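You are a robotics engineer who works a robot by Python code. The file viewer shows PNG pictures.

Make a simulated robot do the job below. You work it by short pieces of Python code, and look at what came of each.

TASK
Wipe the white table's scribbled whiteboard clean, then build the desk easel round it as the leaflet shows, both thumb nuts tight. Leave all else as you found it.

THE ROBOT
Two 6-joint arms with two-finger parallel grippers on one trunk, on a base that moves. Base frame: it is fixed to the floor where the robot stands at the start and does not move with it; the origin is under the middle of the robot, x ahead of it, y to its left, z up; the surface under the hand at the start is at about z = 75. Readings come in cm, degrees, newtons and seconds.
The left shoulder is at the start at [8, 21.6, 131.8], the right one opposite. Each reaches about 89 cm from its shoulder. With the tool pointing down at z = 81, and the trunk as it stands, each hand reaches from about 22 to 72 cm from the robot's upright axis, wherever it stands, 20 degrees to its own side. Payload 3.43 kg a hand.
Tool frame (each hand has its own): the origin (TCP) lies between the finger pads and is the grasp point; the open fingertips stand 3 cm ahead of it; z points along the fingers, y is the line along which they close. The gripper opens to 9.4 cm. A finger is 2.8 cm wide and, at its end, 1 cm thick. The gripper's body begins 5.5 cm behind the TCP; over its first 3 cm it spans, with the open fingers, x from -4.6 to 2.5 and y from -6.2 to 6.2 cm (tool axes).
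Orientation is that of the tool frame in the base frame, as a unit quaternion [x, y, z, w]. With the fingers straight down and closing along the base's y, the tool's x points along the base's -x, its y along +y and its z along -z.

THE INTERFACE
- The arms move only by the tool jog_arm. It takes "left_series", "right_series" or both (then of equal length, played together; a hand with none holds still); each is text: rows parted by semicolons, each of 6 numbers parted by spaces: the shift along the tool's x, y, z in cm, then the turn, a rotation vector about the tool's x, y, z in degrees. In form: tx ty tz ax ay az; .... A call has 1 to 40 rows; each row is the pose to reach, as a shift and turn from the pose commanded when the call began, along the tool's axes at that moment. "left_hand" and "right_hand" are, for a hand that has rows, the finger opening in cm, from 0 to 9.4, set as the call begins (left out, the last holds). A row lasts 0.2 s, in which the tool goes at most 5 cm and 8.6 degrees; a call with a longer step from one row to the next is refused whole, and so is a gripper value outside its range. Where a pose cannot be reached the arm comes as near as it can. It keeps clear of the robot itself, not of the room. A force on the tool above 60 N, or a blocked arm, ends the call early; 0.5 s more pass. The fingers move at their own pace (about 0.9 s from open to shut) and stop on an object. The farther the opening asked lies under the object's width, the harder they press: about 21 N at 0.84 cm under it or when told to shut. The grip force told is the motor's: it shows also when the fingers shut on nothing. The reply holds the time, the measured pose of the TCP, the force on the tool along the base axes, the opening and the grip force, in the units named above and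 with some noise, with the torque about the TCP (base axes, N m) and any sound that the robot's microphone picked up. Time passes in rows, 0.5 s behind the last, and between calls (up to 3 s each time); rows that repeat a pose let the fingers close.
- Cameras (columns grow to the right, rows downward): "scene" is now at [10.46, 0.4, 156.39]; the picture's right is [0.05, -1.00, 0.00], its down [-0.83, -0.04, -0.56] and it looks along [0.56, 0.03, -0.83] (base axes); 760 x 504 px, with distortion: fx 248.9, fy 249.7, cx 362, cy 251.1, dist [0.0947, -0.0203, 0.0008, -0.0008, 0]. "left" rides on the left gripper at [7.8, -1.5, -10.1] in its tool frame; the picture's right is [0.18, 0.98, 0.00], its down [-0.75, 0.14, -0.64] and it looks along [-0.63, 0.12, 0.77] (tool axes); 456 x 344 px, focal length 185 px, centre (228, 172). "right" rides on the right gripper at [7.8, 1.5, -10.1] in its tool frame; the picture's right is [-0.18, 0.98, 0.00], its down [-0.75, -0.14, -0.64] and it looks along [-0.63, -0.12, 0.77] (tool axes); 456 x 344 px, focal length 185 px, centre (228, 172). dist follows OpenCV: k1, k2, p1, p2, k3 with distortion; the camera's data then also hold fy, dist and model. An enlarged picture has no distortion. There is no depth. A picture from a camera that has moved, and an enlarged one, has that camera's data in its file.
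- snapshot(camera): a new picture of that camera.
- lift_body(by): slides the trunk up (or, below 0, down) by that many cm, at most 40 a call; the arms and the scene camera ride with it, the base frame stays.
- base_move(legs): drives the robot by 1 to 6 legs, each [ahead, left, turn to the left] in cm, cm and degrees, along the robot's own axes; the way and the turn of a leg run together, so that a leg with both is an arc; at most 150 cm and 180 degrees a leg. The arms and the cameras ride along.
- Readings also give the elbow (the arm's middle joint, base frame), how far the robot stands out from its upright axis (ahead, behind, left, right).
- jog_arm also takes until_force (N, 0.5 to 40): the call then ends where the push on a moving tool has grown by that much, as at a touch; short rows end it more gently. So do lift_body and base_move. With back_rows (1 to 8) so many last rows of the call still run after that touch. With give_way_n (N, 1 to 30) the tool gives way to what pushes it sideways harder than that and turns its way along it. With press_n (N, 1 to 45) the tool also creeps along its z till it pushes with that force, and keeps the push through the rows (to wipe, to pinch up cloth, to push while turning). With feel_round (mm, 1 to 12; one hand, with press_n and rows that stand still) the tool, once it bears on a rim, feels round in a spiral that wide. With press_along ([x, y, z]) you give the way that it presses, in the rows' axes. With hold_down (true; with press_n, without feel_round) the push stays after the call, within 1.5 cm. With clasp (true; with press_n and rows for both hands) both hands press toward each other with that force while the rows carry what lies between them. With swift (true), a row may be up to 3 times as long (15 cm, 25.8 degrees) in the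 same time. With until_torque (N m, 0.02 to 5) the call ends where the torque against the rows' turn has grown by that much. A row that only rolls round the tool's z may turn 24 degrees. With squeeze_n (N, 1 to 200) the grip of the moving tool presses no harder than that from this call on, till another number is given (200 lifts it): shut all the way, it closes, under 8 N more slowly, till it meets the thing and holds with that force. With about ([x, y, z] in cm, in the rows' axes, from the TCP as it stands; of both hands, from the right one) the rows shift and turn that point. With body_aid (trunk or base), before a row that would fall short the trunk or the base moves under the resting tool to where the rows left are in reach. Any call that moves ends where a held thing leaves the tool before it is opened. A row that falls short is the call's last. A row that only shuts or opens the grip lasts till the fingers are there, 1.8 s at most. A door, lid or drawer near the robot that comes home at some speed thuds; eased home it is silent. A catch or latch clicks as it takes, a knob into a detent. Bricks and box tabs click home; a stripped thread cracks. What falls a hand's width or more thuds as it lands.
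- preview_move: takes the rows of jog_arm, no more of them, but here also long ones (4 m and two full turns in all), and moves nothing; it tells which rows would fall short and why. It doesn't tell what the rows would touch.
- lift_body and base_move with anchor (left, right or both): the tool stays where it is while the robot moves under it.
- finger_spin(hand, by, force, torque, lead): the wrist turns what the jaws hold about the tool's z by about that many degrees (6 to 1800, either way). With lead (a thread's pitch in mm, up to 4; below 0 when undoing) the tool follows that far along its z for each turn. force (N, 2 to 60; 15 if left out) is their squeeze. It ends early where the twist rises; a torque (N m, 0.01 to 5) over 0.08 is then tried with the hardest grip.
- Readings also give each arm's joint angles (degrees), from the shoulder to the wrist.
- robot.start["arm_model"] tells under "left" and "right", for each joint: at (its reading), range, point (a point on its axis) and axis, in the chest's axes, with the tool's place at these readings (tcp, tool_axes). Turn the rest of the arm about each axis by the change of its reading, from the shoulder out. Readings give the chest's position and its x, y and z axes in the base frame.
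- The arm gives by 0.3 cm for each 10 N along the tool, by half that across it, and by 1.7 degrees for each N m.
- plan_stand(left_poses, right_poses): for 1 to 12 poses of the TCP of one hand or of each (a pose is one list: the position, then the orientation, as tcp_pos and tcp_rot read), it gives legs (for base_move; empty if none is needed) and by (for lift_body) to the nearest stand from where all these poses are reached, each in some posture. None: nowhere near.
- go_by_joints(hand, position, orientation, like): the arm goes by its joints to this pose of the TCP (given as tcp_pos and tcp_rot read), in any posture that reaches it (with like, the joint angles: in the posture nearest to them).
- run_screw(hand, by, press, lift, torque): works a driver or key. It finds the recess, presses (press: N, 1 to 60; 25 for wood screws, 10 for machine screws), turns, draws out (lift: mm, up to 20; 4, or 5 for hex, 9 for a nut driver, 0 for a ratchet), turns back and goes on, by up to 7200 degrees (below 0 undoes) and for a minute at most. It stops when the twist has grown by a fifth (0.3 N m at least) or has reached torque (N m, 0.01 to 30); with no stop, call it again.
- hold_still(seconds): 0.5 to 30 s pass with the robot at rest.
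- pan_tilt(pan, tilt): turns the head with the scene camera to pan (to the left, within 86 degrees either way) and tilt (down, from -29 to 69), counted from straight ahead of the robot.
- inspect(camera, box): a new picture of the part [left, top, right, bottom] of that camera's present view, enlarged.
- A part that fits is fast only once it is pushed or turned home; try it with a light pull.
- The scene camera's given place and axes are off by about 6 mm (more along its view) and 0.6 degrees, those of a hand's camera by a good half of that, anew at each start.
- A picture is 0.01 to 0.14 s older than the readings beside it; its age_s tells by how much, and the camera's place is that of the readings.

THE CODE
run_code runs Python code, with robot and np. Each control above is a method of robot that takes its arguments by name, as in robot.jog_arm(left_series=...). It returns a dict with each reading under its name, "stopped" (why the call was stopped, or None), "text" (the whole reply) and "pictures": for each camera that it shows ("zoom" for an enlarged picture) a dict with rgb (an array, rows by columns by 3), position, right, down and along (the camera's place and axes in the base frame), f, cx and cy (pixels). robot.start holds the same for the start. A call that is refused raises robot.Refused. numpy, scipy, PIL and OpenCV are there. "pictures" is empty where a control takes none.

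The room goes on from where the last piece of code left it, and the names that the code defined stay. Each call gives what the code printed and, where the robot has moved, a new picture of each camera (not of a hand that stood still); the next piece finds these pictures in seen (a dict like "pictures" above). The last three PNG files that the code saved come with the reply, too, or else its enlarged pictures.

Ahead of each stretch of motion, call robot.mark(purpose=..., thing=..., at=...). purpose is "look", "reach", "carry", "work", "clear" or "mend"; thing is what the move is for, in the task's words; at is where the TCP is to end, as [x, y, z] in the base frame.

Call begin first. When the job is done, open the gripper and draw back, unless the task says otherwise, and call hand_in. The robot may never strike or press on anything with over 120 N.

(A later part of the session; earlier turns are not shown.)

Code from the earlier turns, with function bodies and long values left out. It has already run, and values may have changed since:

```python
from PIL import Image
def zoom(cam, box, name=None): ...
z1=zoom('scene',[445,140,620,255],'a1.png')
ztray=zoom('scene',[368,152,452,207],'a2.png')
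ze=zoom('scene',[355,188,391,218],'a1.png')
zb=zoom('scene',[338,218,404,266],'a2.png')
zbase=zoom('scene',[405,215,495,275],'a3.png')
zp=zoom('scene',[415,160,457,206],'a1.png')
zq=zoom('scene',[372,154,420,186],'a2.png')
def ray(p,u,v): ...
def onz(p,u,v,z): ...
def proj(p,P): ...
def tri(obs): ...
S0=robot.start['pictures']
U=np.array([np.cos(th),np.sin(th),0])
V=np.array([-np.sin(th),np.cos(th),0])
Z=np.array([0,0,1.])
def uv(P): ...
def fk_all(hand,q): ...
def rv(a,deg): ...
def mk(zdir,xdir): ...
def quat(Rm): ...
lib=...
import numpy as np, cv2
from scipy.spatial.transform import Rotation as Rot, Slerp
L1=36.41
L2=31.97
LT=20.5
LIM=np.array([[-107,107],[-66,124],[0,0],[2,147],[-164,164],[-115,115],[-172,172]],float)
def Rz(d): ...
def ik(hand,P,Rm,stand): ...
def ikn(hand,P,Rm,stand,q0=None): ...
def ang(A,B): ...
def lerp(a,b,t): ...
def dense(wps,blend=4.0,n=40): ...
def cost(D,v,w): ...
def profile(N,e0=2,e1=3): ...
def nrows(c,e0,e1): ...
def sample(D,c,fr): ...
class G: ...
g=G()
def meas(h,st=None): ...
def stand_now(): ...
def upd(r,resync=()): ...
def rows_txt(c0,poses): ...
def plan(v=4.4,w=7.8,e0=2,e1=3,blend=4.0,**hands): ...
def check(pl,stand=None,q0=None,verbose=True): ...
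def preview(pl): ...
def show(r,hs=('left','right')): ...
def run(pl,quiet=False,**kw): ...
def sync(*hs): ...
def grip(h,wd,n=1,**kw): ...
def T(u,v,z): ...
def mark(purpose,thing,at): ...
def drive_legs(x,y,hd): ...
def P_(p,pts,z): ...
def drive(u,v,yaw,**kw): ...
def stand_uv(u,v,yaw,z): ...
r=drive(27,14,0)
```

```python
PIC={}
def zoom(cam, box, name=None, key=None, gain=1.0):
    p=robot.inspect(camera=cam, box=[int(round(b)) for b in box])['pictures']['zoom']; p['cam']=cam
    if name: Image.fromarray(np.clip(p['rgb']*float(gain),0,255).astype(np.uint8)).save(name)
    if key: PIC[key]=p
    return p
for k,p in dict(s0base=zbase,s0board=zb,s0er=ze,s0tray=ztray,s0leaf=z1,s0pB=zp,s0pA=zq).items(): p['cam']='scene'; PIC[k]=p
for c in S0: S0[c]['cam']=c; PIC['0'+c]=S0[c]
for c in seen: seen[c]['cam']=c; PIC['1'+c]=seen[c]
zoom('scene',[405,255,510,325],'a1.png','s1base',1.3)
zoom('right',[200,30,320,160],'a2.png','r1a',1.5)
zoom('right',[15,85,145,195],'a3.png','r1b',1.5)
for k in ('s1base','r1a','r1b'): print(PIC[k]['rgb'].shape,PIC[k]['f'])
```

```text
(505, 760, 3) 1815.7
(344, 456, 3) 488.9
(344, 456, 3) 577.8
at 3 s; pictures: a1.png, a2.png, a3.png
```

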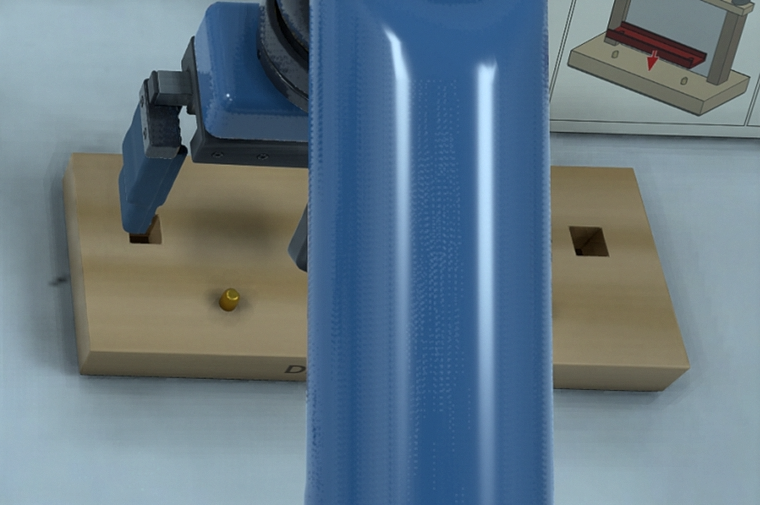

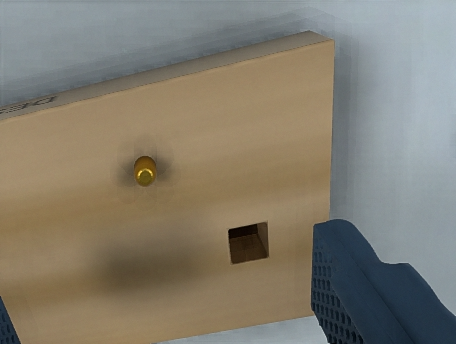

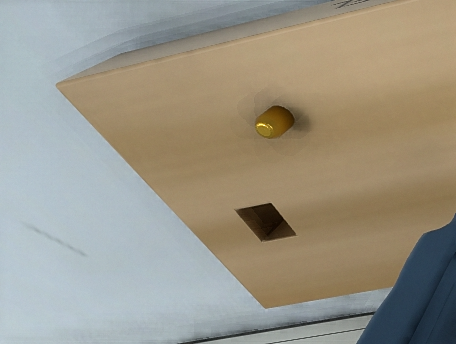

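```python
zoom('scene',[325,280,405,336],'a1.png','s1board',1.3)
zoom('right',[336,0,456,100],'a2.png','r1c',1.5)
zoom('left',[0,0,140,115],'a3.png','l1a',1.3)
```

```text
at 3 s; pictures: a1.png, a2.png, a3.png
```

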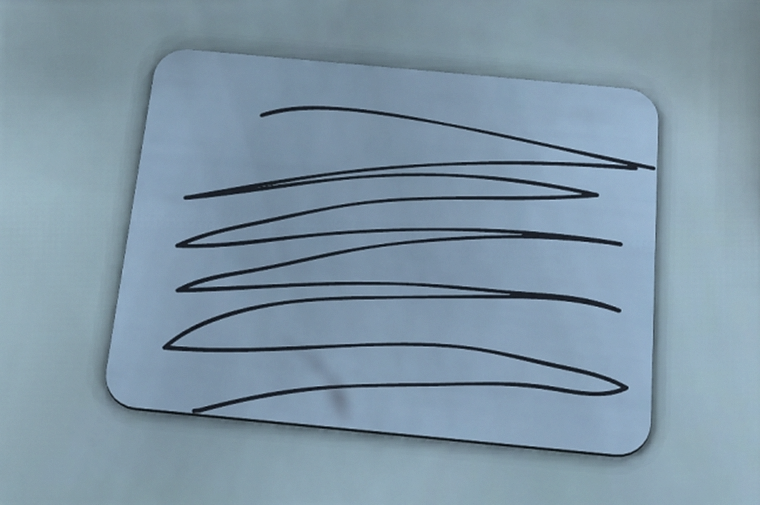

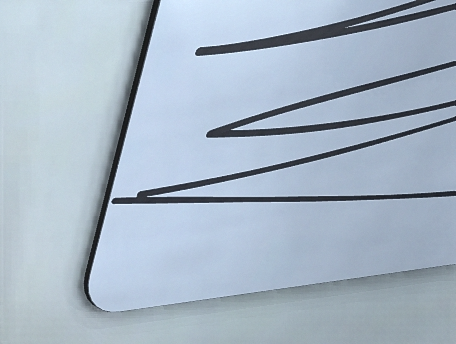

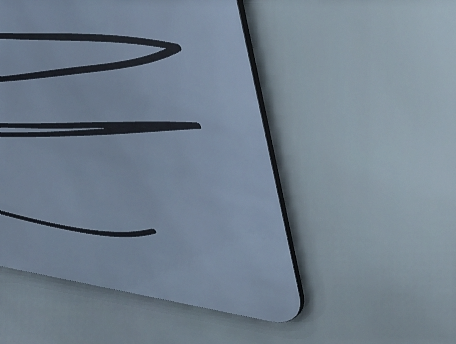

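```python
zoom('scene',[346,190,440,250],'a1.png','s1tray',1.4)
zoom('scene',[334,240,382,274],'a2.png','s1er',1.5)
zoom('left',[20,135,110,205],'a3.png','l1er',1.8)
zoom('right',[386,125,456,200],None,'r1er',1.8)
```

```text
at 3 s; pictures: a1.png, a2.png, a3.png
```

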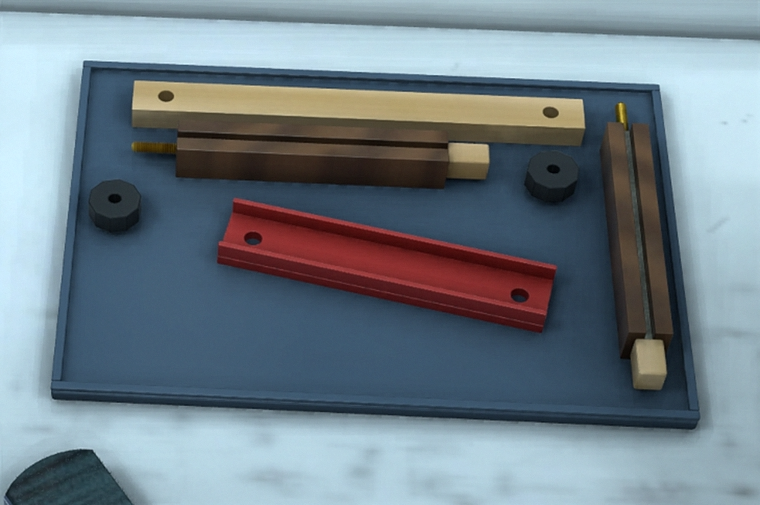

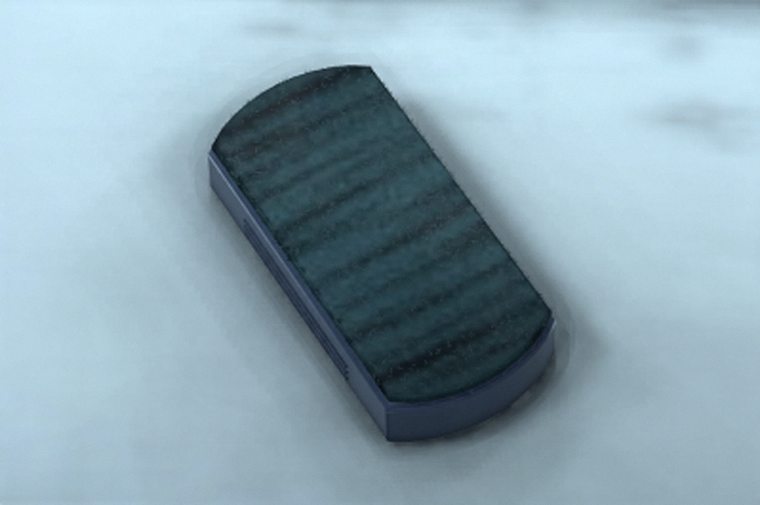

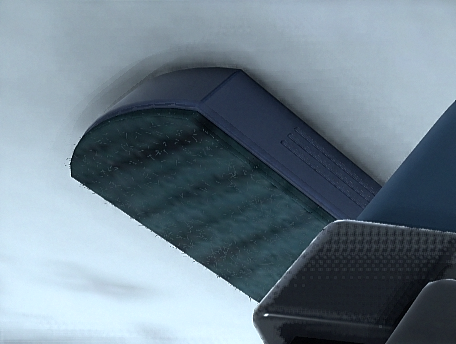

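```python
lib2=r'''
from scipy.optimize import least_squares
CAL={c:np.zeros(6) for c in ('scene','left','right')}
def fix(p,cal=None):
    d=(cal or CAL)[p['cam']]
    C=np.stack([p['right'],p['down'],p['along']],1); uu,_,vv=np.linalg.svd(C); C=uu@vv
    C2=C@Rot.from_rotvec(np.radians(d[3:])).as_matrix()
    q=dict(p); q['position']=np.array(p['position'])+C@d[:3]; q['right'],q['down'],q['along']=C2.T
    return q
def F(k): return fix(PIC[k])
def ba(OBS,groups={},known={},verbose=True,extra=None):
    names=list(OBS); cams=['scene','left','right']; gn=list(groups)
    X0=[]
    for n in names:
        o=[(F(k),a,b) for k,a,b in OBS[n]]
        X0.append(known[n][0] if n in known else tri(o)[0] if len(o)>1 else onz(*o[0],77))
    X0=np.array(X0); keys=sorted({k for n in names for k,_,_ in OBS[n]})
    x0=np.concatenate([np.concatenate([CAL[c] for c in cams]),X0.ravel()])
    pri=np.array([.35,.35,.6,.35,.35,.35]+[.2,.2,.3,.2,.2,.2]*2)
    def res(x,det=False):
        cal={c:x[6*i:6*i+6] for i,c in enumerate(cams)}; X=x[18:].reshape(-1,3); Pf={k:fix(PIC[k],cal) for k in keys}
        r=list(x[:18]/pri); D={}
        for n,P in zip(names,X):
            for k,a,b in OBS[n]:
                p=Pf[k]; dist=np.linalg.norm(P-p['position']); e=proj(p,P)-(a,b)
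                sg=np.hypot(1.0,p['f']*0.035/dist); r+=list(e/sg); D[n,k]=e*dist/p['f']
            if n in known: r+=list((P-known[n][0])/known[n][1])
        for gname,mem in groups.items():
            zz=np.array([X[names.index(m)][2] for m in mem]); r+=list((zz-zz.mean())/0.02)
        if extra: r+=list(extra(dict(zip(names,X))))
        return D if det else np.array(r)
    s=least_squares(res,x0,loss='soft_l1',f_scale=2.)
    for i,c in enumerate(cams): CAL[c]=s.x[6*i:6*i+6]
    X=dict(zip(names,s.x[18:].reshape(-1,3))); D=res(s.x,True)
    cov=np.linalg.pinv(s.jac.T@s.jac); sd=np.sqrt(np.diag(cov))
    for i,c in enumerate(cams): print(c,CAL[c],'+-',sd[6*i:6*i+6])
    if verbose:
        for i,n in enumerate(names): print(n,uv(X[n]),'+-',sd[18+3*i:21+3*i],[round(float(np.linalg.norm(D[n,k])),2) for k,_,_ in OBS[n]])
    print('cost',s.cost)
    return X
'''
open('lib2.py','w').write(lib2); exec(lib2)
OBS={
'b1':[('s0board',281,113),('s1board',262,115),('l1a',155,231)],
'b2':[('s0board',193,168),('s1board',185,198),('l1a',200,126)],
'b3':[('s0board',176,205),('s1board',177,245),('l1a',181,48)],
'b4':[('s0board',651,219),('s1board',654,168),('r1c',113,201)],
'b5':[('s0board',590,232),('s1board',598,195),('r1c',207,134)],
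'b6':[('s0board',602,275),('s1board',621,244),('r1c',197,51)],
'b7':[('s0board',578,393),('s1board',628,387)],
'b8':[('s0board',160,339),('s1board',194,411)],
'tNL':[('s0base',76,236),('s1base',90,351),('r1a',334,40)],
'tFL':[('s0base',104,69),('s1base',74,153)],
'tNR':[('s0base',692,352),('s1base',690,368),('r1b',56,84)],
'tFR':[('s0base',686,174),('s1base',634,168),('r1b',267,308)],
'uNL':[('s0base',68,272),('s1base',80,375),('r1a',310,31)],
'uNR':[('s0base',668,387),('s1base',664,390)],
'hLFL':[('s0base',145,128),('r1a',269,257)],'hLFR':[('s0base',178,133),('r1a',231,264)],
'hLNR':[('s0base',175,158),('r1a',228,229),('s1base',161,244)],'hLNL':[('s0base',142,153),('r1a',268,222),('s1base',130,243)],
'hRFL':[('s1base',569,226),('r1b',297,235)],'hRFR':[('s1base',601,227),('r1b',262,241)],
'hRNR':[('s1base',609,256),('r1b',235,209)],'hRNL':[('s1base',576,255),('r1b',271,202)],
'pinL':[('s0base',230,206),('s1base',232,295),('r1a',145,176)],
'eb':[('s0er',347,424),('s1er',387,441),('l1er',241,69)],
'et':[('s0er',348,377),('s1er',387,405),('l1er',200,105)],
'trFL':[('s0tray',132,55),('s1tray',84,61)],'trFR':[('s0tray',706,152),('s1tray',659,85)],
'trNR':[('s0tray',667,441),('s1tray',700,413)],'trNL':[('s0tray',33,323),('s1tray',52,383)],
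'barL':[('s0tray',202,91),('s1tray',166,96)],'barR':[('s0tray',585,156),('s1tray',551,112)],
'nut1':[('s0tray',130,170),('s1tray',114,198)],'nut2':[('s0tray',573,204),('s1tray',553,169)],
'ledL':[('s0tray',258,227),('s1tray',253,238)],'ledR':[('s0tray',512,312),('s1tray',519,295)],
}
GR={'ink':['b%d'%i for i in range(1,9)],'top':['tNL','tFL','tNR','tFR']+[k for k in OBS if k[0]=='h'],'tab':['uNL','uNR','eb'],'rim':['trFL','trFR','trNR','trNL'],'bar':['barL','barR'],'nut':['nut1','nut2'],'led':['ledL','ledR']}
X=ba(OBS,GR)
```

```text
scene [ 0.08  0.45  0.28 -0.13 -0.09 -0.01] +- [0.23 0.22 0.25 0.11 0.12 0.1 ]
left [ 0.25  0.09  0.12 -0.11  0.02  0.03] +- [0.2  0.16 0.21 0.2  0.18 0.19]
right [-0.32  0.09 -0.07 -0.02 -0.02  0.08] +- [0.15 0.14 0.19 0.18 0.15 0.12]
b1 [73.35 19.12 75.16] +- [0.18 0.18 0.19] [0.03, 0.0, 0.03]
b2 [69.86 21.76 75.16] +- [0.18 0.19 0.19] [0.01, 0.02, 0.02]
b3 [67.96 21.91 75.16] +- [0.18 0.19 0.19] [0.01, 0.02, 0.01]
b4 [71.87  4.12 75.16] +- [0.16 0.16 0.19] [0.02, 0.02, 0.01]
b5 [70.68  6.25 75.15] +- [0.16 0.17 0.19] [0.0, 0.02, 0.01]
b6 [68.78  5.42 75.16] +- [0.16 0.17 0.19] [0.03, 0.02, 0.03]
b7 [63.39  5.29 75.15] +- [0.16 0.17 0.19] [0.02, 0.02]
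b8 [61.82 20.76 75.16] +- [0.18 0.19 0.19] [0.02, 0.01]
tNL [69.17 -2.29 78.16] +- [0.16 0.16 0.2 ] [0.07, 0.02, 0.04]
tFL [79.29 -2.19 78.16] +- [0.17 0.16 0.2 ] [0.05, 0.06]
tNR [ 69.6  -29.2   78.16] +- [0.13 0.14 0.2 ] [0.03, 0.02, 0.01]
tFR [ 79.74 -29.09  78.16] +- [0.14 0.14 0.2 ] [0.02, 0.04, 0.06]
uNL [69.22 -2.31 75.13] +- [0.16 0.16 0.2 ] [0.06, 0.04, 0.08]
uNR [ 69.74 -29.38  75.13] +- [0.14 0.15 0.2 ] [0.02, 0.02]
hLFL [76.15 -4.49 78.16] +- [0.16 0.15 0.2 ] [0.01, 0.01]
hLFR [76.19 -6.02 78.16] +- [0.16 0.15 0.2 ] [0.04, 0.03]
hLNR [74.66 -6.02 78.16] +- [0.16 0.15 0.2 ] [0.06, 0.02, 0.04]
hLNL [74.64 -4.52 78.16] +- [0.16 0.15 0.2 ] [0.03, 0.05, 0.03]
hRFL [ 76.48 -25.32  78.16] +- [0.14 0.15 0.2 ] [0.02, 0.01]
hRFR [ 76.48 -26.83  78.16] +- [0.14 0.15 0.2 ] [0.03, 0.03]
hRNR [ 74.96 -26.85  78.16] +- [0.14 0.15 0.2 ] [0.03, 0.02]
hRNL [ 74.95 -25.32  78.16] +- [0.14 0.15 0.2 ] [0.03, 0.02]
pinL [71.76 -8.72 79.15] +- [0.16 0.15 0.25] [0.03, 0.01, 0.01]
eb [82.63 17.36 75.12] +- [0.19 0.18 0.2 ] [0.05, 0.02, 0.02]
et [82.7  17.36 76.76] +- [0.19 0.18 0.21] [0.01, 0.02, 0.03]
trFL [120.45  20.39  75.66] +- [0.31 0.19 0.3 ] [0.02, 0.02]
trFR [119.99 -11.6   75.66] +- [0.25 0.18 0.3 ] [0.0, 0.0]
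trNR [ 97.29 -11.35  75.66] +- [0.21 0.17 0.3 ] [0.02, 0.02]
trNL [97.68 20.67 75.66] +- [0.27 0.19 0.3 ] [0.03, 0.03]
barL [116.69  15.71  76.85] +- [0.38 0.19 0.37] [0.02, 0.02]
barR [116.41  -5.17  76.85] +- [0.33 0.2  0.37] [0.02, 0.02]
nut1 [108.88  18.12  77.09] +- [0.34 0.19 0.35] [0.01, 0.01]
nut2 [111.99  -4.93  77.09] +- [0.31 0.19 0.35] [0.01, 0.01]
ledL [107.33  10.81  76.08] +- [0.31 0.18 0.33] [0.03, 0.03]
ledR [104.12  -2.85  76.08] +- [0.28 0.18 0.33] [0.02, 0.02]
cost 13.825573457540802
at 3 s; pictures: none, as the robot has not moved
```

```python
ec=[]
for a,b in [((235,146),(212,148)),((399,98),(371,67)),((523,327),(552,314)),((351,375),(390,401))]:
    Pq,e=tri([(F('s0er'),*a),(F('s1er'),*b)]); print(uv(Pq),e); ec.append(onz(F('s1er'),*b,77.0))
print(tri([(F('l1er'),200,111),(F('s1er'),390,401)]),tri([(F('l1er'),71,175),(F('s1er'),552,314)]))
ec=np.array(ec); EC=ec.mean(0); EA=(ec[0]+ec[1]-ec[2]-ec[3])/2; print('len',np.linalg.norm(EA),'wid',np.linalg.norm(ec[0]-ec[1]),np.linalg.norm(ec[2]-ec[3])); EA/=np.linalg.norm(EA)
print('eraser',uv(EC),np.degrees(np.arctan2(EA@V,EA@U)), 'ends',[ (onz(F('s1er'),*q,77.0)-EC)@EA for q in [(283,82),(482,381)]])
# board edges
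pb=F('s1board')
def line(p,pts,z): 
    Q=np.array([uv(onz(p,*q,z))[:2] for q in pts]); return Q[0],(Q[1]-Q[0])/np.linalg.norm(Q[1]-Q[0])
def isect(a,b):
    t=np.linalg.solve(np.stack([a[1],-b[1]],1),b[0]-a[0]); return a[0]+a[1]*t[0]
far=line(pb,[(195,50),(625,88)],75.16); near=line(pb,[(140,407),(615,454)],75.16); lf=line(pb,[(152,80),(107,365)],75.16); rt=line(pb,[(659,125),(651,420)],75.16)
BC=[isect(far,lf),isect(far,rt),isect(near,rt),isect(near,lf)]; print(BC,[np.linalg.norm(BC[i]-BC[i-1]) for i in range(4)],far[1],near[1],lf[1],rt[1])
print('table edge',[uv(onz(F('1scene'),*q,74.9)) for q in [(300,348),(420,355),(600,369)]], [uv(onz(F('s0board'),*q,74.9)) for q in [(0,470),(150,503)]])
```

```text
[90.22 22.3  76.7 ] [0.0, 0.0]
[92.62 18.32 77.2 ] [0.01, 0.01]
[85.5  13.35 76.84] [0.01, 0.01]
[82.85 17.3  76.72] [0.02, 0.02]
(array([84.64,  0.43, 76.76]), [0.02, 0.02]) (array([86.33, -3.91, 77.14]), [0.06, 0.06])
len 8.876909845795367 wid 4.812135354868629 4.754422143305417
eraser [87.72 17.81 77.  ] 34.09227015011514 ends [np.float64(5.256229980352755), np.float64(-5.157117620761562)]
[array([76.06, 23.41]), array([75.06,  3.82]), array([60.93,  4.57]), array([61.95, 24.09])] [np.float64(14.122882687949465), np.float64(19.61352634403193), np.float64(14.154104845594949), np.float64(19.539968820926486)] [-0.05 -1.  ] [-0.05 -1.  ] [-1.    0.05] [-1.    0.05]
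table edge [array([54.63, 33.77, 74.9 ]), array([54.31, -2.81, 74.9 ]), array([ 54.37, -52.5 ,  74.9 ])] [array([55.04, 24.82, 74.9 ]), array([55.07, 19.2 , 74.9 ])]
at 3 s; pictures: none, as the robot has not moved
```

```python
Rle=mk(-Z,-EA); Ple=EC+2.9*EA; Ple[2]=78.4
pl=plan(left=[(Ple+Z*4.5,Rle,3.5),(Ple,Rle)],e1=4)
check(pl)
# hand-over poses (model check only)
HO=T(66,14,103)
Rlh=mk(-V,-U); Rrh=mk(V,-U)
for h,P,Rm in (('left',HO+2.9*U+2*V,Rlh),('right',HO-2*V,Rrh),('right',HO-8*V,Rrh)):
    print(h,[(s[0].round(0),round(s[1])) for s in ik(h,P,Rm,stand_now()) if s[1]>0])
preview(pl)
mark('reach','eraser',Ple)
r=run(pl,left_hand=7.0)
zoom('left',[130,70,330,220],'a1.png',gain=1.6); zoom('scene',[320,215,400,280],'a2.png',gain=1.4);
```

```text
left 10 rows; margin 0.6 at row 0; jump 11.0; elbow z min 96.6; end q [-15.  42.   0.  39.  -0. -81.  50.]
left [(array([  3.,  -0.,   0., 111.,  91., -92.,  20.]), 23), (array([   3.,   -0.,    0.,  111.,  -89.,   92., -160.]), 12)]
right [(array([  0.,  -5.,   0., 115.,  90., -91.,  20.]), 24), (array([   0.,   -5.,    0.,  115.,  -90.,   91., -160.]), 12)]
right [(array([  11.,   -4.,    0.,  114.,   94., -101.,   21.]), 14), (array([  11.,   -4.,    0.,  114.,  -86.,  101., -159.]), 13)]
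every row is in reach
t=5.7 stopped: None
  left uv [90.04 19.38 78.41] err [-0.09 -0.04  0.01] 0.23 deg F [ 0.6 -0.8  0.6] T [0.01 0.01 0.02] w 7.0 gf 0.1
  > left joints allow a turn about the tool's z of: [220.0, -120.0]
at 6 s; pictures: scene, left, a1.png, a2.png
```

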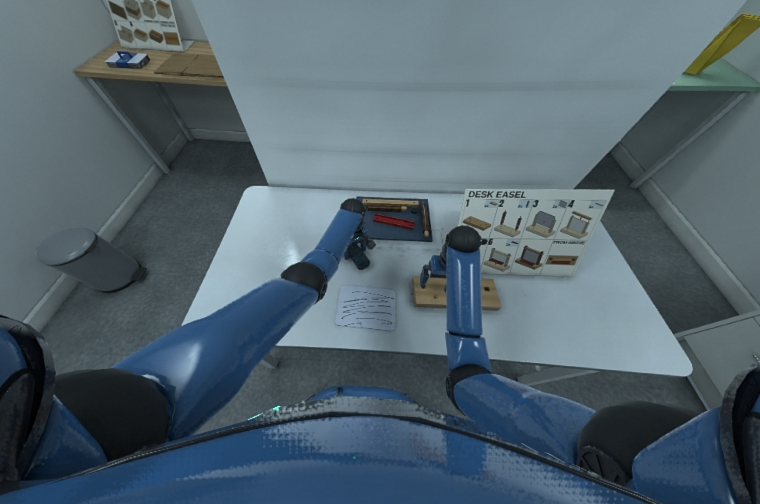

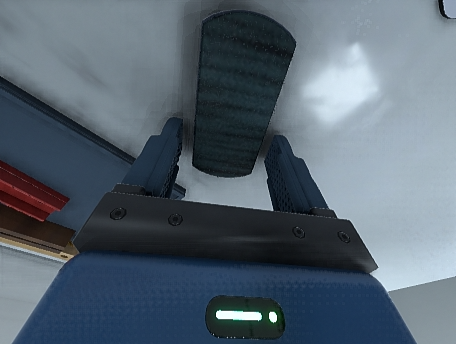

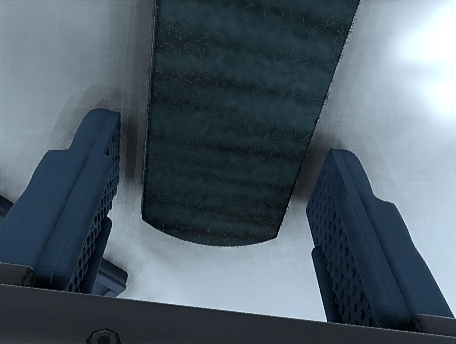

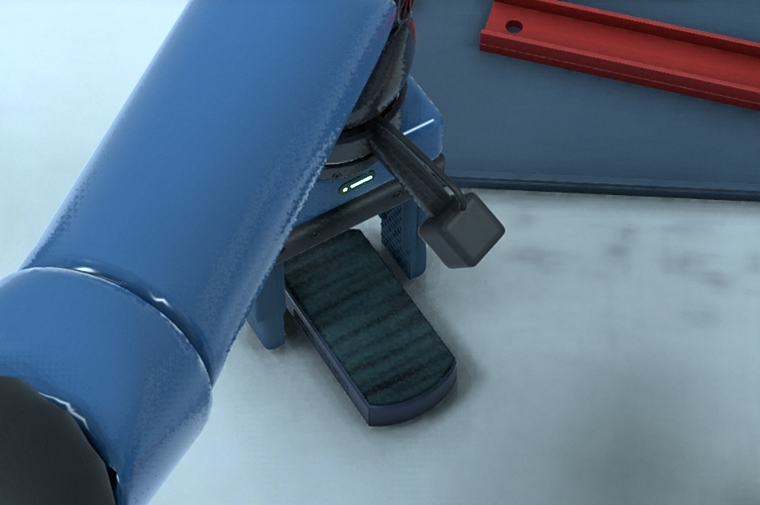

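```python
zoom('left',[160,0,330,128],None,'l2er',1.8); zoom('left',[0,120,150,280],None,'l2tray',1.8)
PIC['2left']=dict(seen['left'],cam='left')
mark('reach','eraser',Ple)
r=grip('left',0)
ER_PICK=meas('left')
PL=HO+2.9*U+2*V
# right TCP: its fingertips are to end 0.55 short of the felt; felt face is 1.5 ahead of the left TCP
PR=PL-2.9*U-0.1*U-V*(1.5+0.55+3.0)
pl=plan(left=[(Ple+Z*4,Rle,3),(PL,Rlh)],right=[(g.cmd['right'][0]+Z*1.5-U*2,mk(-Z+0.35*V,-U),3),(PR-5*V,Rrh)])
check(pl); preview(pl)
```

```text
t=6.9 stopped: None
  left uv [90.02 19.43 78.45] err [-0.1   0.01  0.05] 0.11 deg F [0.8 0.4 0.7] T [0.   0.02 0.01] w 4.89 gf 21.2
  > left joints allow a turn about the tool's z of: [220.0, -120.0]
left 16 rows; margin 16.6 at row 5; jump 13.3; elbow z min 95.5; end q [  3.  -1.   0. 111.  91. -92.  20.]
right 16 rows; margin -5.4 at row 5; jump 7.9; elbow z min 95.4; end q [  11.   -4.    0.  114.   94. -101.   21.]
right hand would fall short: row 2, 3, 4, 5, 6, 7, 8, 9, 10, 11, 12, 13, 14, 15, 16 (row 2: joint 5 at its end (1 is at the shoulder); short by 0.4 cm and 2.0 degrees; another posture of the arm reaches the last pose; with body_aid the robot looks for a place from which the rows are in reach)
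at 7 s; pictures: scene, left, 050_zoom.png, 051_zoom.png
```

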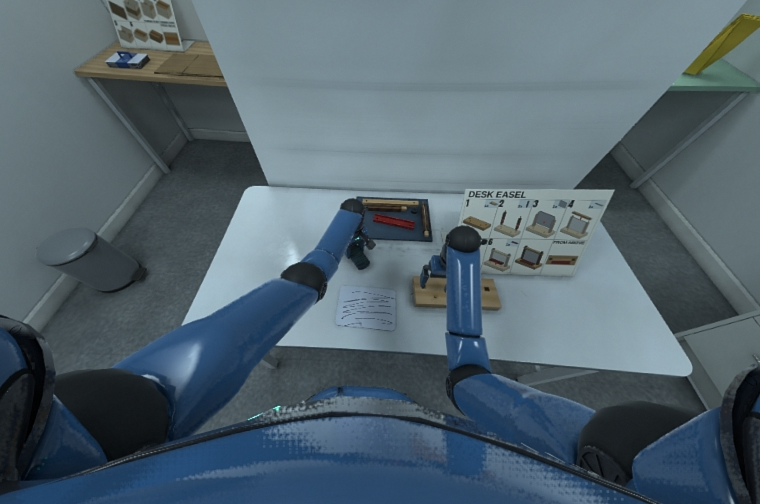

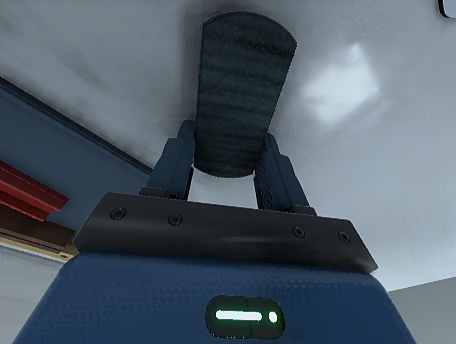

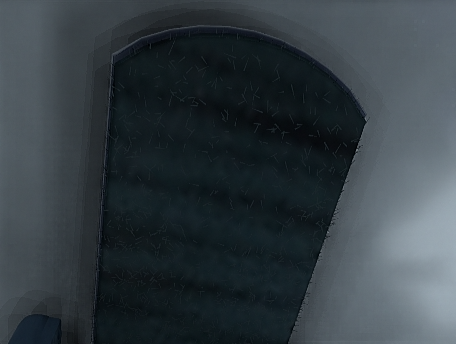

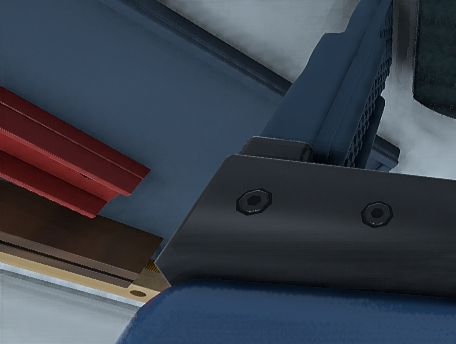

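```python
lib3=r'''
def fk(hand,q,stand):
    s=1 if hand=='left' else -1; yaw=s*q[0]; f1=np.radians(q[1]+5.85); f2=f1+np.radians(q[3]-12.53)
    W=np.array([7.97,21.56*s,0.02])+Rz(yaw)@np.array([L1*np.sin(f1)+L2*np.sin(f2),0,-L1*np.cos(f1)-L2*np.cos(f2)])
    Rc=Rz(yaw)@rv([0,-1,0],q[1]+q[3])@np.diag([-1.,1,-1])@Rz(-s*q[4])@rv([0,1,0],-q[5])@Rz(-s*q[6])
    B=Rz(stand[2]); return B@(W+LT*Rc[:,2])+np.array([stand[0],stand[1],stand[3]]),B@Rc
def qof(h,pose,q0=None,stand=None):
    s=ikn(h,pose[0],pose[1],stand or stand_now(),np.array(g.st[h+'_joint angles']) if q0 is None else q0); return s[0]
def jway(h,a,b,n=6,qa=None,qb=None):
    """waypoints strictly between poses a and b, by joint interpolation"""
    qa=qof(h,a) if qa is None else qa; qb=qof(h,b,qa) if qb is None else qb
    return [fk(h,qa+(qb-qa)*t,stand_now()) for t in np.linspace(0,1,n+1)[1:-1]]
def trace(pl,every=2):
    for h,ps in pl.items(): print(h,' '.join('(%.0f,%.0f,%.0f)'%tuple(uv(p)) for p,_ in ps[::every]))
'''
open('lib3.py','w').write(lib3); exec(lib3)
print(fk('right',qof('right',g.cmd['right']),stand_now())[0]-g.cmd['right'][0])
tgt=(PR-5*V,Rrh)
pl=plan(left=[(Ple+Z*4,Rle,3),(PL,Rlh)],right=jway('right',g.cmd['right'],tgt)+[tgt])
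check(pl); trace(pl); preview(pl)
```

```text
[0. 0. 0.]
left 16 rows; margin 16.6 at row 5; jump 13.3; elbow z min 95.5; end q [  3.  -1.   0. 111.  91. -92.  20.]
right 16 rows; margin 0.3 at row 0; jump 7.2; elbow z min 95.4; end q [  11.   -4.    0.  114.   94. -101.   21.]
left (90,19,80) (88,19,85) (85,19,88) (81,18,91) (78,17,94) (75,17,97) (71,16,101) (69,16,103)
right (74,-8,86) (73,-5,86) (73,-2,87) (71,1,89) (70,4,92) (69,5,96) (67,6,100) (66,6,102)
every row is in reach
at 7 s; pictures: scene
```

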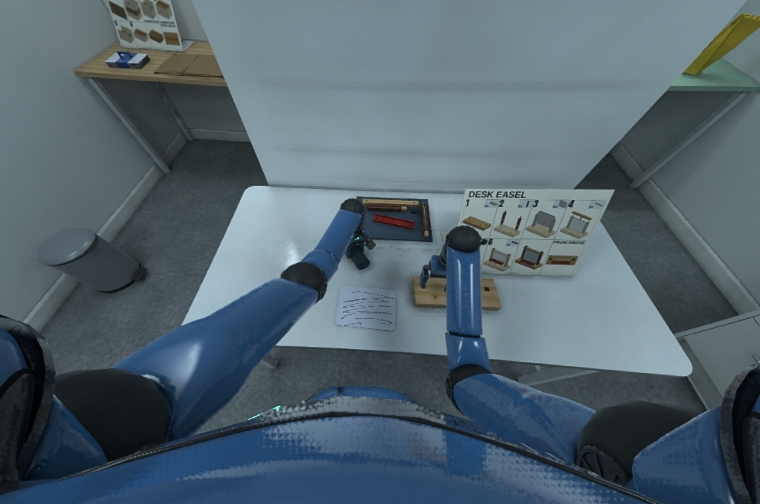

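```python
mark('carry','eraser',PL)
r=run(pl,right_hand=7.0)
zoom('scene',[310,270,420,350],'a1.png','s3ho',1.4); zoom('right',[130,20,330,200],'a2.png','r3ho',1.6); zoom('left',[130,0,330,200],'a3.png','l3ho',1.6);
```

```text
t=10.6 stopped: None
  left uv [ 68.93  16.14 102.89] err [ 0.05  0.13 -0.11] 0.13 deg F [ 0.2 -0.7 -1.1] T [-0.01 -0.02 -0.02] w 4.89 gf 21.2
  right uv [ 65.96   6.12 103.01] err [0.1  0.16 0.01] 0.37 deg F [0.8 0.7 0.1] T [-0.02  0.02  0.02] w 7.02 gf 0.0
  > left joints allow a turn about the tool's z of: [190.0, -150.0]
  > right joints allow a turn about the tool's z of: [150.0, -190.0]
at 11 s; pictures: scene, right, left, a1.png, a2.png, a3.png
```

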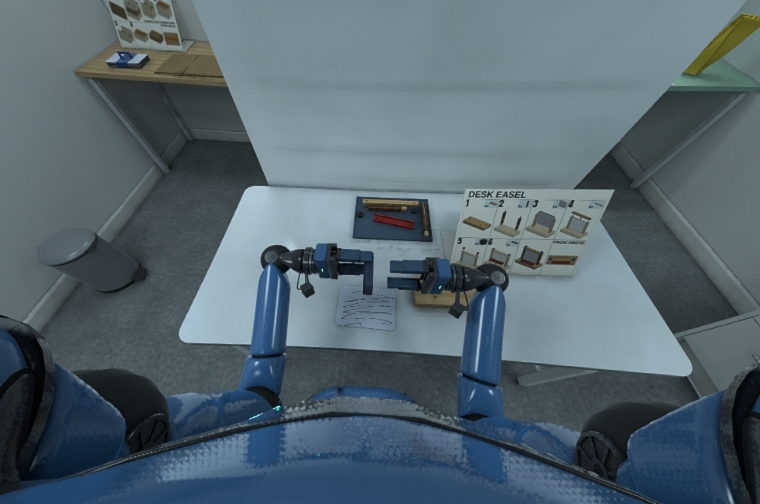

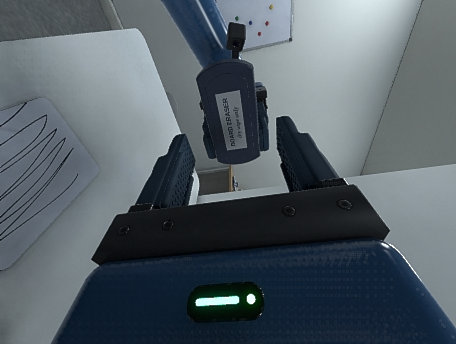

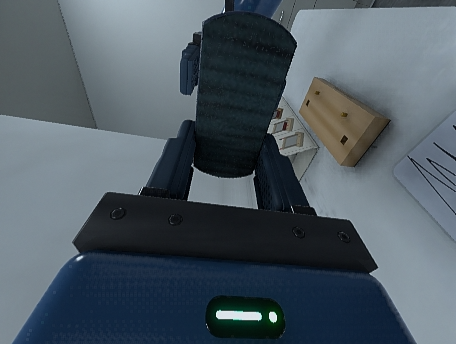

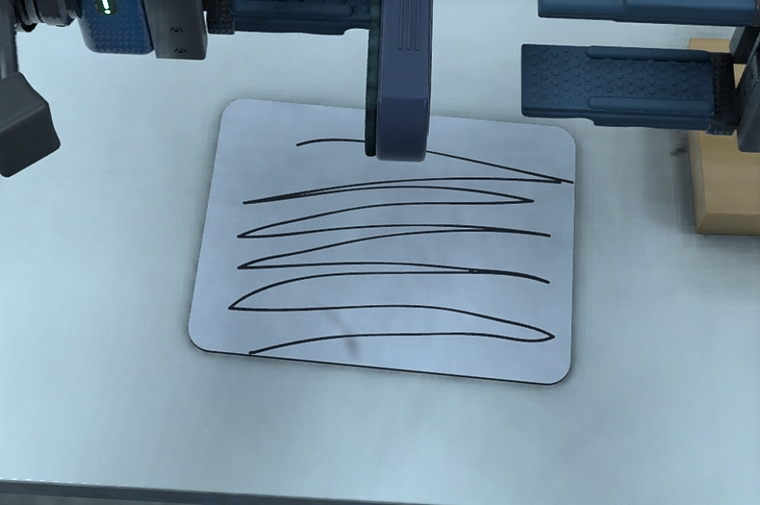

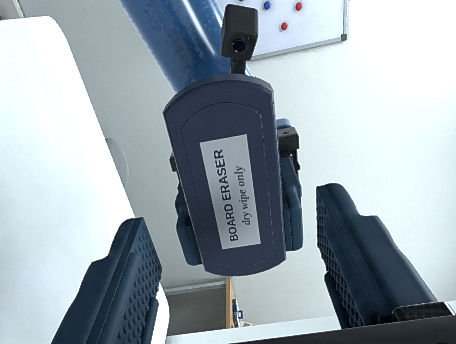

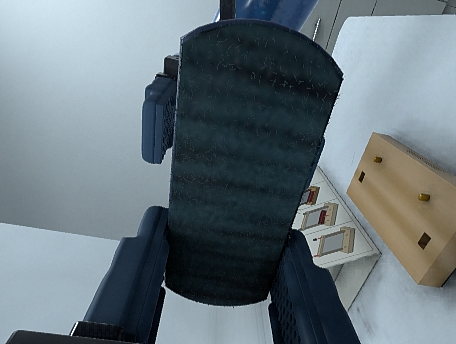

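```python
p=zoom('scene',[335,240,435,305],'a1.png','s3ho2',1.8)
def tp(h,x,y,z,st=None): P,Rm=meas(h,st); return P+Rm@np.array([x,y,z])
def overlay(key,pts,name,gain=1.6,scale=1):
    p=F(key); im=np.clip(p['rgb']*float(gain),0,255).astype(np.uint8)
    if scale!=1: im=cv2.resize(im,None,fx=scale,fy=scale,interpolation=cv2.INTER_CUBIC)
    for P in pts:
        q=(proj(p,P)+.5)*scale-.5; cv2.circle(im,(int(round(q[0]*16)),int(round(q[1]*16))),24,(255,0,0),-1,cv2.LINE_AA,4)
    Image.fromarray(im).save(name)
pts=[tp('right',x,y,3) for x in (-1.4,1.4) for y in (-3.51,3.51,4.51,-4.51)]+[tp('left',x,y,3) for x in (-1.4,1.4) for y in (-3.45,-2.45)]
overlay('s3ho2',pts,'a1.png',1.8,1.5)
print([proj(F('s3ho2'),P).round(0) for P in pts]); print(meas('left')[1],meas('right')[1])
ST3=g.st
```

```text
[array([392., 277.]), array([410., 167.]), array([412., 150.]), array([390., 291.]), array([392., 353.]), array([410., 248.]), array([413., 231.]), array([390., 366.]), array([281.,  85.]), array([279., 103.]), array([278., 161.]), array([277., 178.])]
[[-0.98  0.   -0.2 ]
 [ 0.2   0.   -0.98]
 [-0.   -1.   -0.  ]] [[-0.98 -0.    0.2 ]
 [ 0.2   0.    0.98]
 [-0.    1.   -0.  ]]
at 11 s; pictures: a1.png
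```

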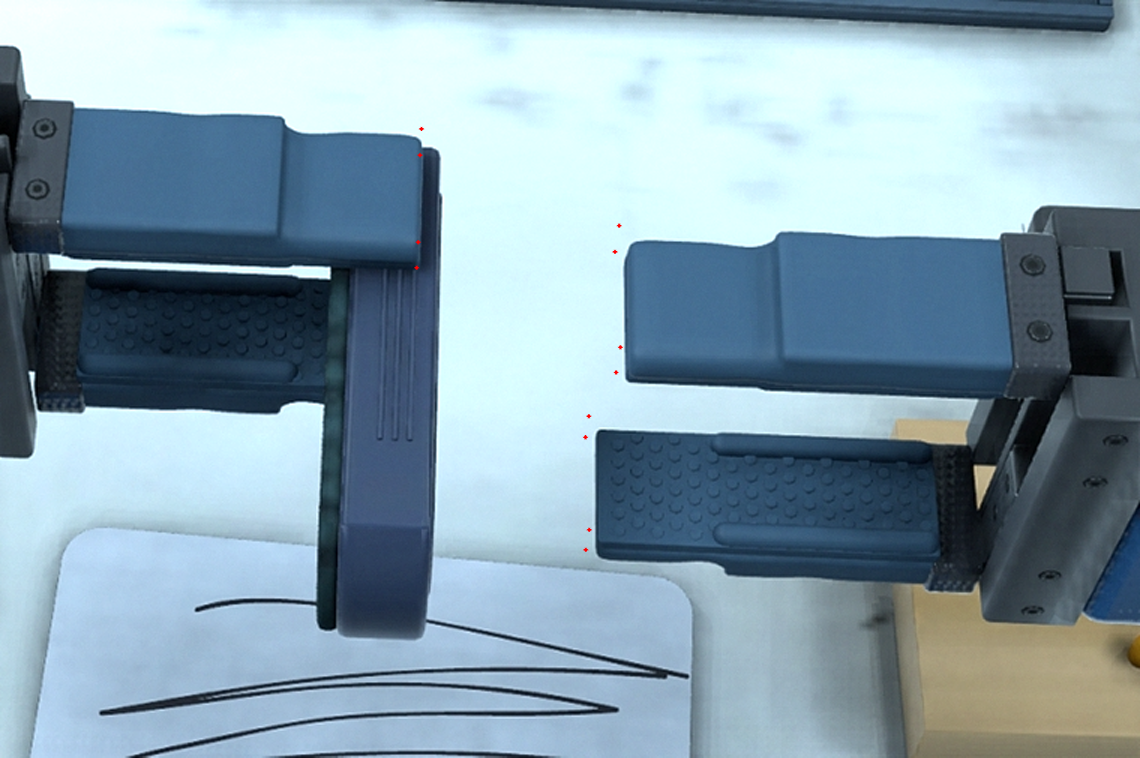

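```python
PRg=g.cmd['right'][0]+5.4*V
mark('reach','eraser',PRg)
r=run(plan(right=[(PRg,Rrh)],v=2.0,e0=1,e1=2),quiet=True)
r=grip('right',0); show(r)
HO_L=g.cmd['left']; HO_R=g.cmd['right']
p=zoom('scene',[335,240,435,305],'a1.png','s4',1.8)
for i in range(3):
    r_=robot.inspect(camera='scene',box=[300,200,400,300]); print({k:r_[k] for k in r_ if 'tcp' in k or k=='time'})
```

```text
t=13.2 stopped: None
  right uv [ 65.89  11.48 102.94] err [ 0.02  0.13 -0.06] 0.29 deg F [-0.6  0.7  1.4] T [ 0.   -0.01 -0.01] w 4.89 gf 21.5
  > right joints allow a turn about the tool's z of: [150.0, -190.0]
t=13.2 stopped: None
  left uv [ 68.97  16.14 102.85] err [ 0.09  0.13 -0.15] 0.26 deg F [ 0.6  0.9 -1.7] T [ 0.07 -0.02  0.05] w 4.89 gf 21.2
  right uv [ 65.89  11.48 102.94] err [ 0.02  0.13 -0.06] 0.29 deg F [-0.6  0.7  1.4] T [ 0.   -0.01 -0.01] w 4.89 gf 21.5
  > right joints allow a turn about the tool's z of: [150.0, -190.0]
{}
{}
{}
at 13 s; pictures: scene, right, a1.png
```

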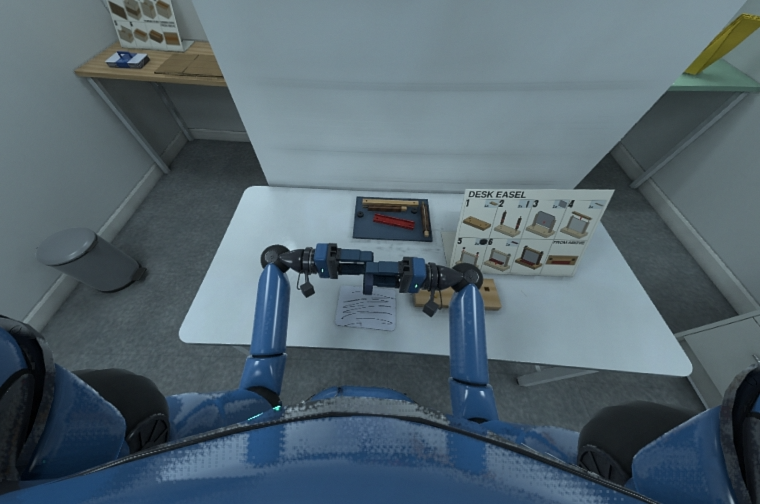

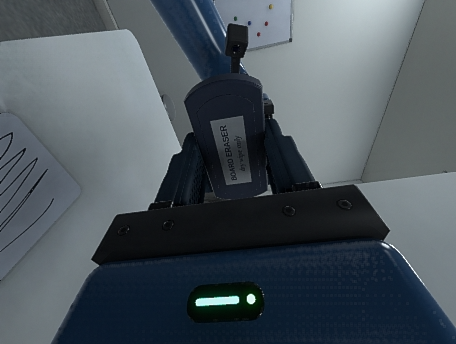

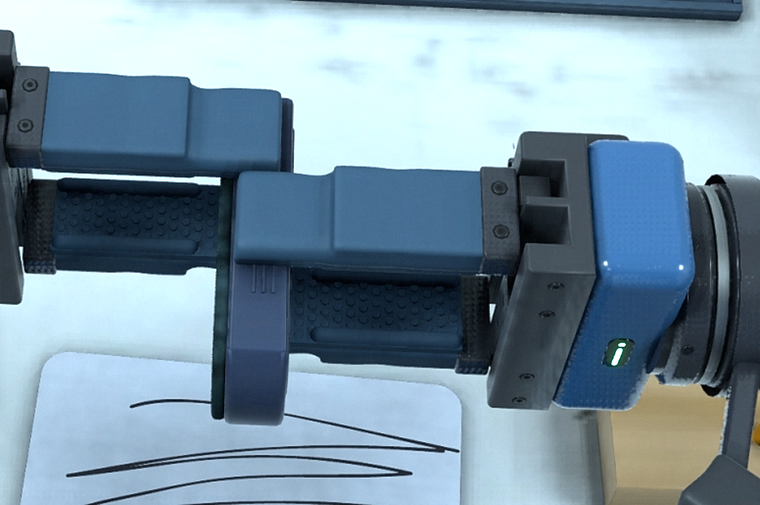

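```python
B0=T(*BC[0],75.16); BX=T(*(BC[1]-BC[0]+BC[2]-BC[3]),0); BX/=np.linalg.norm(BX); BY=np.cross(BX,Z)   # x to the right, y toward the robot
print(uv(BX),uv(BY))
def Bp(x,y,h=0): return B0+x*BX+y*BY+h*Z
for k in ['b%d'%i for i in range(1,9)]: print(k,((X[k]-B0)@BX).round(1),((X[k]-B0)@BY).round(1),end='; ')
t=np.radians(55); Rhold=mk(BX*np.sin(t)-Z*np.cos(t),Z)
Phold=Bp(0.95,2.45)-Rhold@np.array([-1.35,0,3.0])
Rw=mk(-Z,BX); Pw=lambda x,y,h=0: Bp(x,y,3.54+h)
c0=g.cmd['left']
mark('clear','eraser',c0[0]+4*V)
run({'left':[c0]*3+[(c0[0]+d*V,c0[1]) for d in (0.8,2.4,4.0)]},left_hand=7.0)
tl=(Phold+0.5*Z,Rhold); tr=(Pw(9.0,3.7,0.5),Rw)
pl=plan(left=[(g.cmd['left'][0]+4*V-3*Z,g.cmd['left'][1]),(Phold+4*Z-1.5*BX,Rhold,3),tl],
        right=jway('right',g.cmd['right'],(Pw(12,3.7,4.5),Rw),5)+[(Pw(12,3.7,4.5),Rw,3),tr],e1=4)
check(pl); trace(pl); preview(pl)
```

```text
[-0.05 -1.    0.  ] [-1.    0.05  0.  ]
b1 4.4 2.5; b2 2.0 6.1; b3 1.9 8.0; b4 19.5 3.2; b5 17.4 4.5; b6 18.3 6.3; b7 18.8 11.7; b8 3.4 14.1; t=15.4 stopped: None
  left uv [ 69.08  20.15 102.91] err [ 0.21  0.11 -0.09] 0.26 deg F [ 0.7 -0.3 -0.8] T [-0.01  0.02 -0.03] w 7.02 gf 0.1
  > left joints allow a turn about the tool's z of: [190.0, -150.0]
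left 20 rows; margin 11.3 at row 2; jump 4.6; elbow z min 95.5; end q [  9.   9.   0.  77.  54. -97.  79.]
right 20 rows; margin 7.1 at row 15; jump 5.7; elbow z min 95.4; end q [ -32.   14.    0.   87.    0. -101.  -56.]
left (69,21,102) (69,24,99) (70,24,96) (71,25,94) (71,25,92) (72,25,89) (72,25,87) (73,26,85) (74,25,82) (74,25,79)
right (66,12,102) (67,13,99) (67,14,95) (68,14,92) (68,14,89) (69,14,86) (70,13,85) (71,13,84) (72,12,83) (72,14,80)
every row is in reach
at 15 s; pictures: scene, left
```

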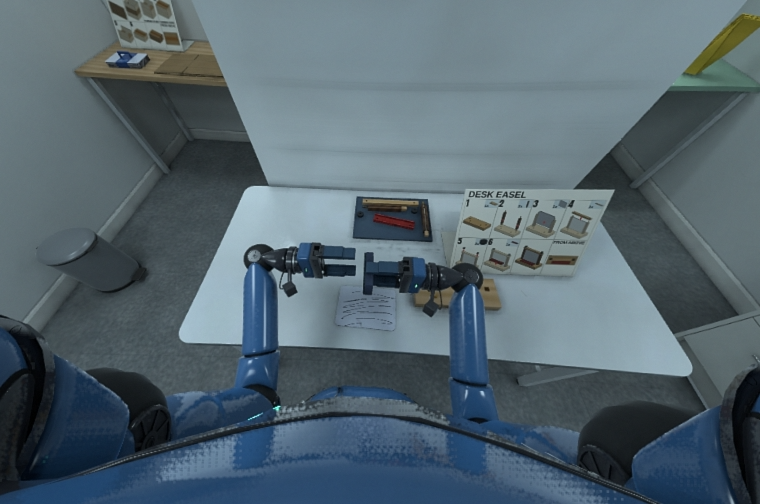

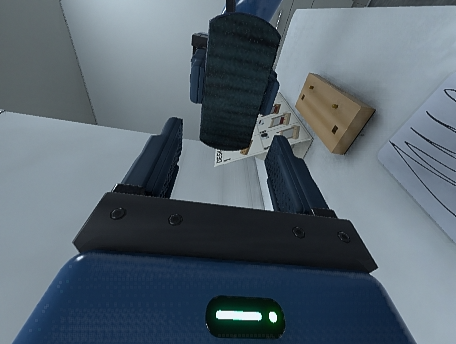

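```python
lib4=r'''
from scipy.spatial import cKDTree
def boxpts(lo,hi,s=0.6):
    ax=[np.linspace(a,b,max(2,int(np.ceil((b-a)/s))+1)) for a,b in zip(lo,hi)]
    Gd=np.stack(np.meshgrid(*ax,indexing='ij'),-1).reshape(-1,3)
    m=np.any(np.isclose(Gd,lo)|np.isclose(Gd,hi),1); return Gd[m]
def cylpts(a,b,r,s=1.0):
    a=np.array(a,float);b=np.array(b,float);Rm=mk(b-a,[.3,.5,.8]); n=max(2,int(np.linalg.norm(b-a)/s)+1); m=max(8,int(2*np.pi*r/s))
    return np.array([a+(b-a)*t+r*(Rm[:,0]*np.cos(f)+Rm[:,1]*np.sin(f)) for t in np.linspace(0,1,n) for f in np.linspace(0,2*np.pi,m,endpoint=False)])
def sphpts(c,r,n=200):
    i=np.arange(n)+.5; z=1-2*i/n; f=i*2.39996; return np.array(c)+r*np.stack([np.sqrt(1-z*z)*np.cos(f),np.sqrt(1-z*z)*np.sin(f),z],1)
_hc={}
def handpts(h,w):
    if (h,w) not in _hc:
        s=-1 if h=='left' else 1; P=[]
        for sg in (1,-1):
            P+=[boxpts([-1.4,w/2,-.3],[1.4,w/2+1,3],.4)*[1,sg,1],boxpts([-1.4,w/2,-5.5],[1.4,w/2+1.5,-.3])*[1,sg,1]]
        P+=[boxpts([-4.6,-6.2,-8.5],[2.5,6.2,-5.5],1),boxpts([-4.6,-5.5,-12],[2.8,5.5,-8.5],1),cylpts([0,0,-12],[0,0,-17],3.6),sphpts([0,0,-20.5],4.6),
            sphpts([8.7,1.7*s,-11.2],2.4,100),cylpts([8.7,1.7*s,-12],[3,0.5*s,-14.5],.9)]
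        _hc[h,w]=np.vstack(P)
    return _hc[h,w]
def armpts(h,pose,w,held=None,stand=None,arm=True):
    P=handpts(h,w)
    if held is not None: P=np.vstack([P,held])
    P=P@pose[1].T+pose[0]
    if arm:
        s=ikn(h,pose[0],pose[1],stand or stand_now())
        if s: P=np.vstack([P,cylpts(s[2],s[3],4.4,2.0),sphpts(s[2],6,100)])
    return P
def clear(pl,w,held={},env={},stand=None,step=1):
    N=len(next(iter(pl.values()))); out={}
    trees={k:cKDTree(v) for k,v in env.items()}
    for i in list(range(0,N-1,step))+[N-1]:
        A={h:armpts(h,pl[h][i] if h in pl else g.cmd[h],w[h],held.get(h),stand) for h in w}
        d={}
        if len(A)==2: d['hands']=cKDTree(A['left']).query(A['right'],distance_upper_bound=15)[0].min()
        for h in pl:
            m=A[h]@U>54; d[h+' z']=A[h][m,2].min() if m.any() else 999
            for k,t in trees.items(): d[h+' '+k]=t.query(A[h],distance_upper_bound=10)[0].min()
        for k,x in d.items():
            if k not in out or x<out[k][0]: out[k]=(round(float(x),2),i)
    print('clearance',{k:v for k,v in out.items() if np.isfinite(v[0])})
def uvbox(lo,hi,s=.6): return boxpts(lo,hi,s)@np.stack([U,V,Z])
'''
open('lib4.py','w').write(lib4); exec(lib4)
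ERpts=boxpts([-5.2,-2.45,1.24],[5.2,2.45,3.54])
ENV={'base':uvbox([69.2,-29.3,75],[79.8,-2.2,78.2]),'leaflet':np.array([T(83.3+t*13.5,v,75+t*27.5) for t in np.linspace(0,1,30) for v in np.linspace(-57.5,-15.2,42)])}
clear(pl,{'left':1.5,'right':4.9},{'right':ERpts},ENV)
print('holding vs wiping')
g_=dict(left=[(Phold,Rhold)])
for x,y in [(8.2,3.6),(5.8,7.6),(5.0,7.6),(5.0,11.9),(17,3.6)]:
    print(x,y,end=' '); clear(dict(g_,right=[(Pw(x,y),Rw)]),{'left':1.5,'right':4.9},{'right':ERpts},ENV)
```

```text
clearance {'hands': (1.28, 19), 'left z': (75.62, 19), 'right z': (75.66, 19), 'right base': (9.13, 16)}
holding vs wiping
8.2 3.6 clearance {'hands': (0.48, 0), 'left z': (75.12, 0), 'right z': (75.16, 0)}
5.8 7.6 clearance {'hands': (0.95, 0), 'left z': (75.12, 0), 'right z': (75.16, 0)}
5.0 7.6 clearance {'hands': (0.95, 0), 'left z': (75.12, 0), 'right z': (75.16, 0)}
5.0 11.9 clearance {'hands': (4.21, 0), 'left z': (75.12, 0), 'right z': (75.16, 0)}
17 3.6 clearance {'hands': (9.27, 0), 'left z': (75.12, 0), 'right z': (75.16, 0), 'right base': (3.51, 0)}
at 15 s; pictures: none, as the robot has not moved
```

```python
mark('reach','whiteboard',tl[0])
r=run(pl,left_hand=1.5)
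mark('work','whiteboard',Phold)
r=run({'left':[g.cmd['left']]*4},press_n=18,press_along=[float(a) for a in Rhold.T@(-Z)],hold_down=True)
zoom('scene',[310,262,420,340],'a1.png',None,1.4);
```

```text
t=19.8 stopped: None
  left uv [73.71 24.39 78.42] err [ 0.08  0.11 -0.07] 0.13 deg F [ 0.4 -0.8 -0.2] T [-0.04  0.   -0.02] w 1.53 gf 0.1
  right uv [72.05 14.62 79.12] err [ 0.15 -0.03 -0.08] 0.24 deg F [-0.2 -1.  -0.1] T [-0.01  0.02  0.02] w 4.89 gf 20.4
  > left joints allow a turn about the tool's z of: [250.0, -90.0]
  > right joints allow a turn about the tool's z of: [220.0, -110.0]
t=20.7 stopped: None
  left uv [73.89 24.49 78.14] err [0. 0. 0.] 0.00 deg F [-0.3  0.1 17.8] T [-0.33  0.13 -0.01] w 1.53 gf 0.0
  > left joints allow a turn about the tool's z of: [250.0, -90.0]
at 21 s; pictures: scene, right, left, a1.png
```

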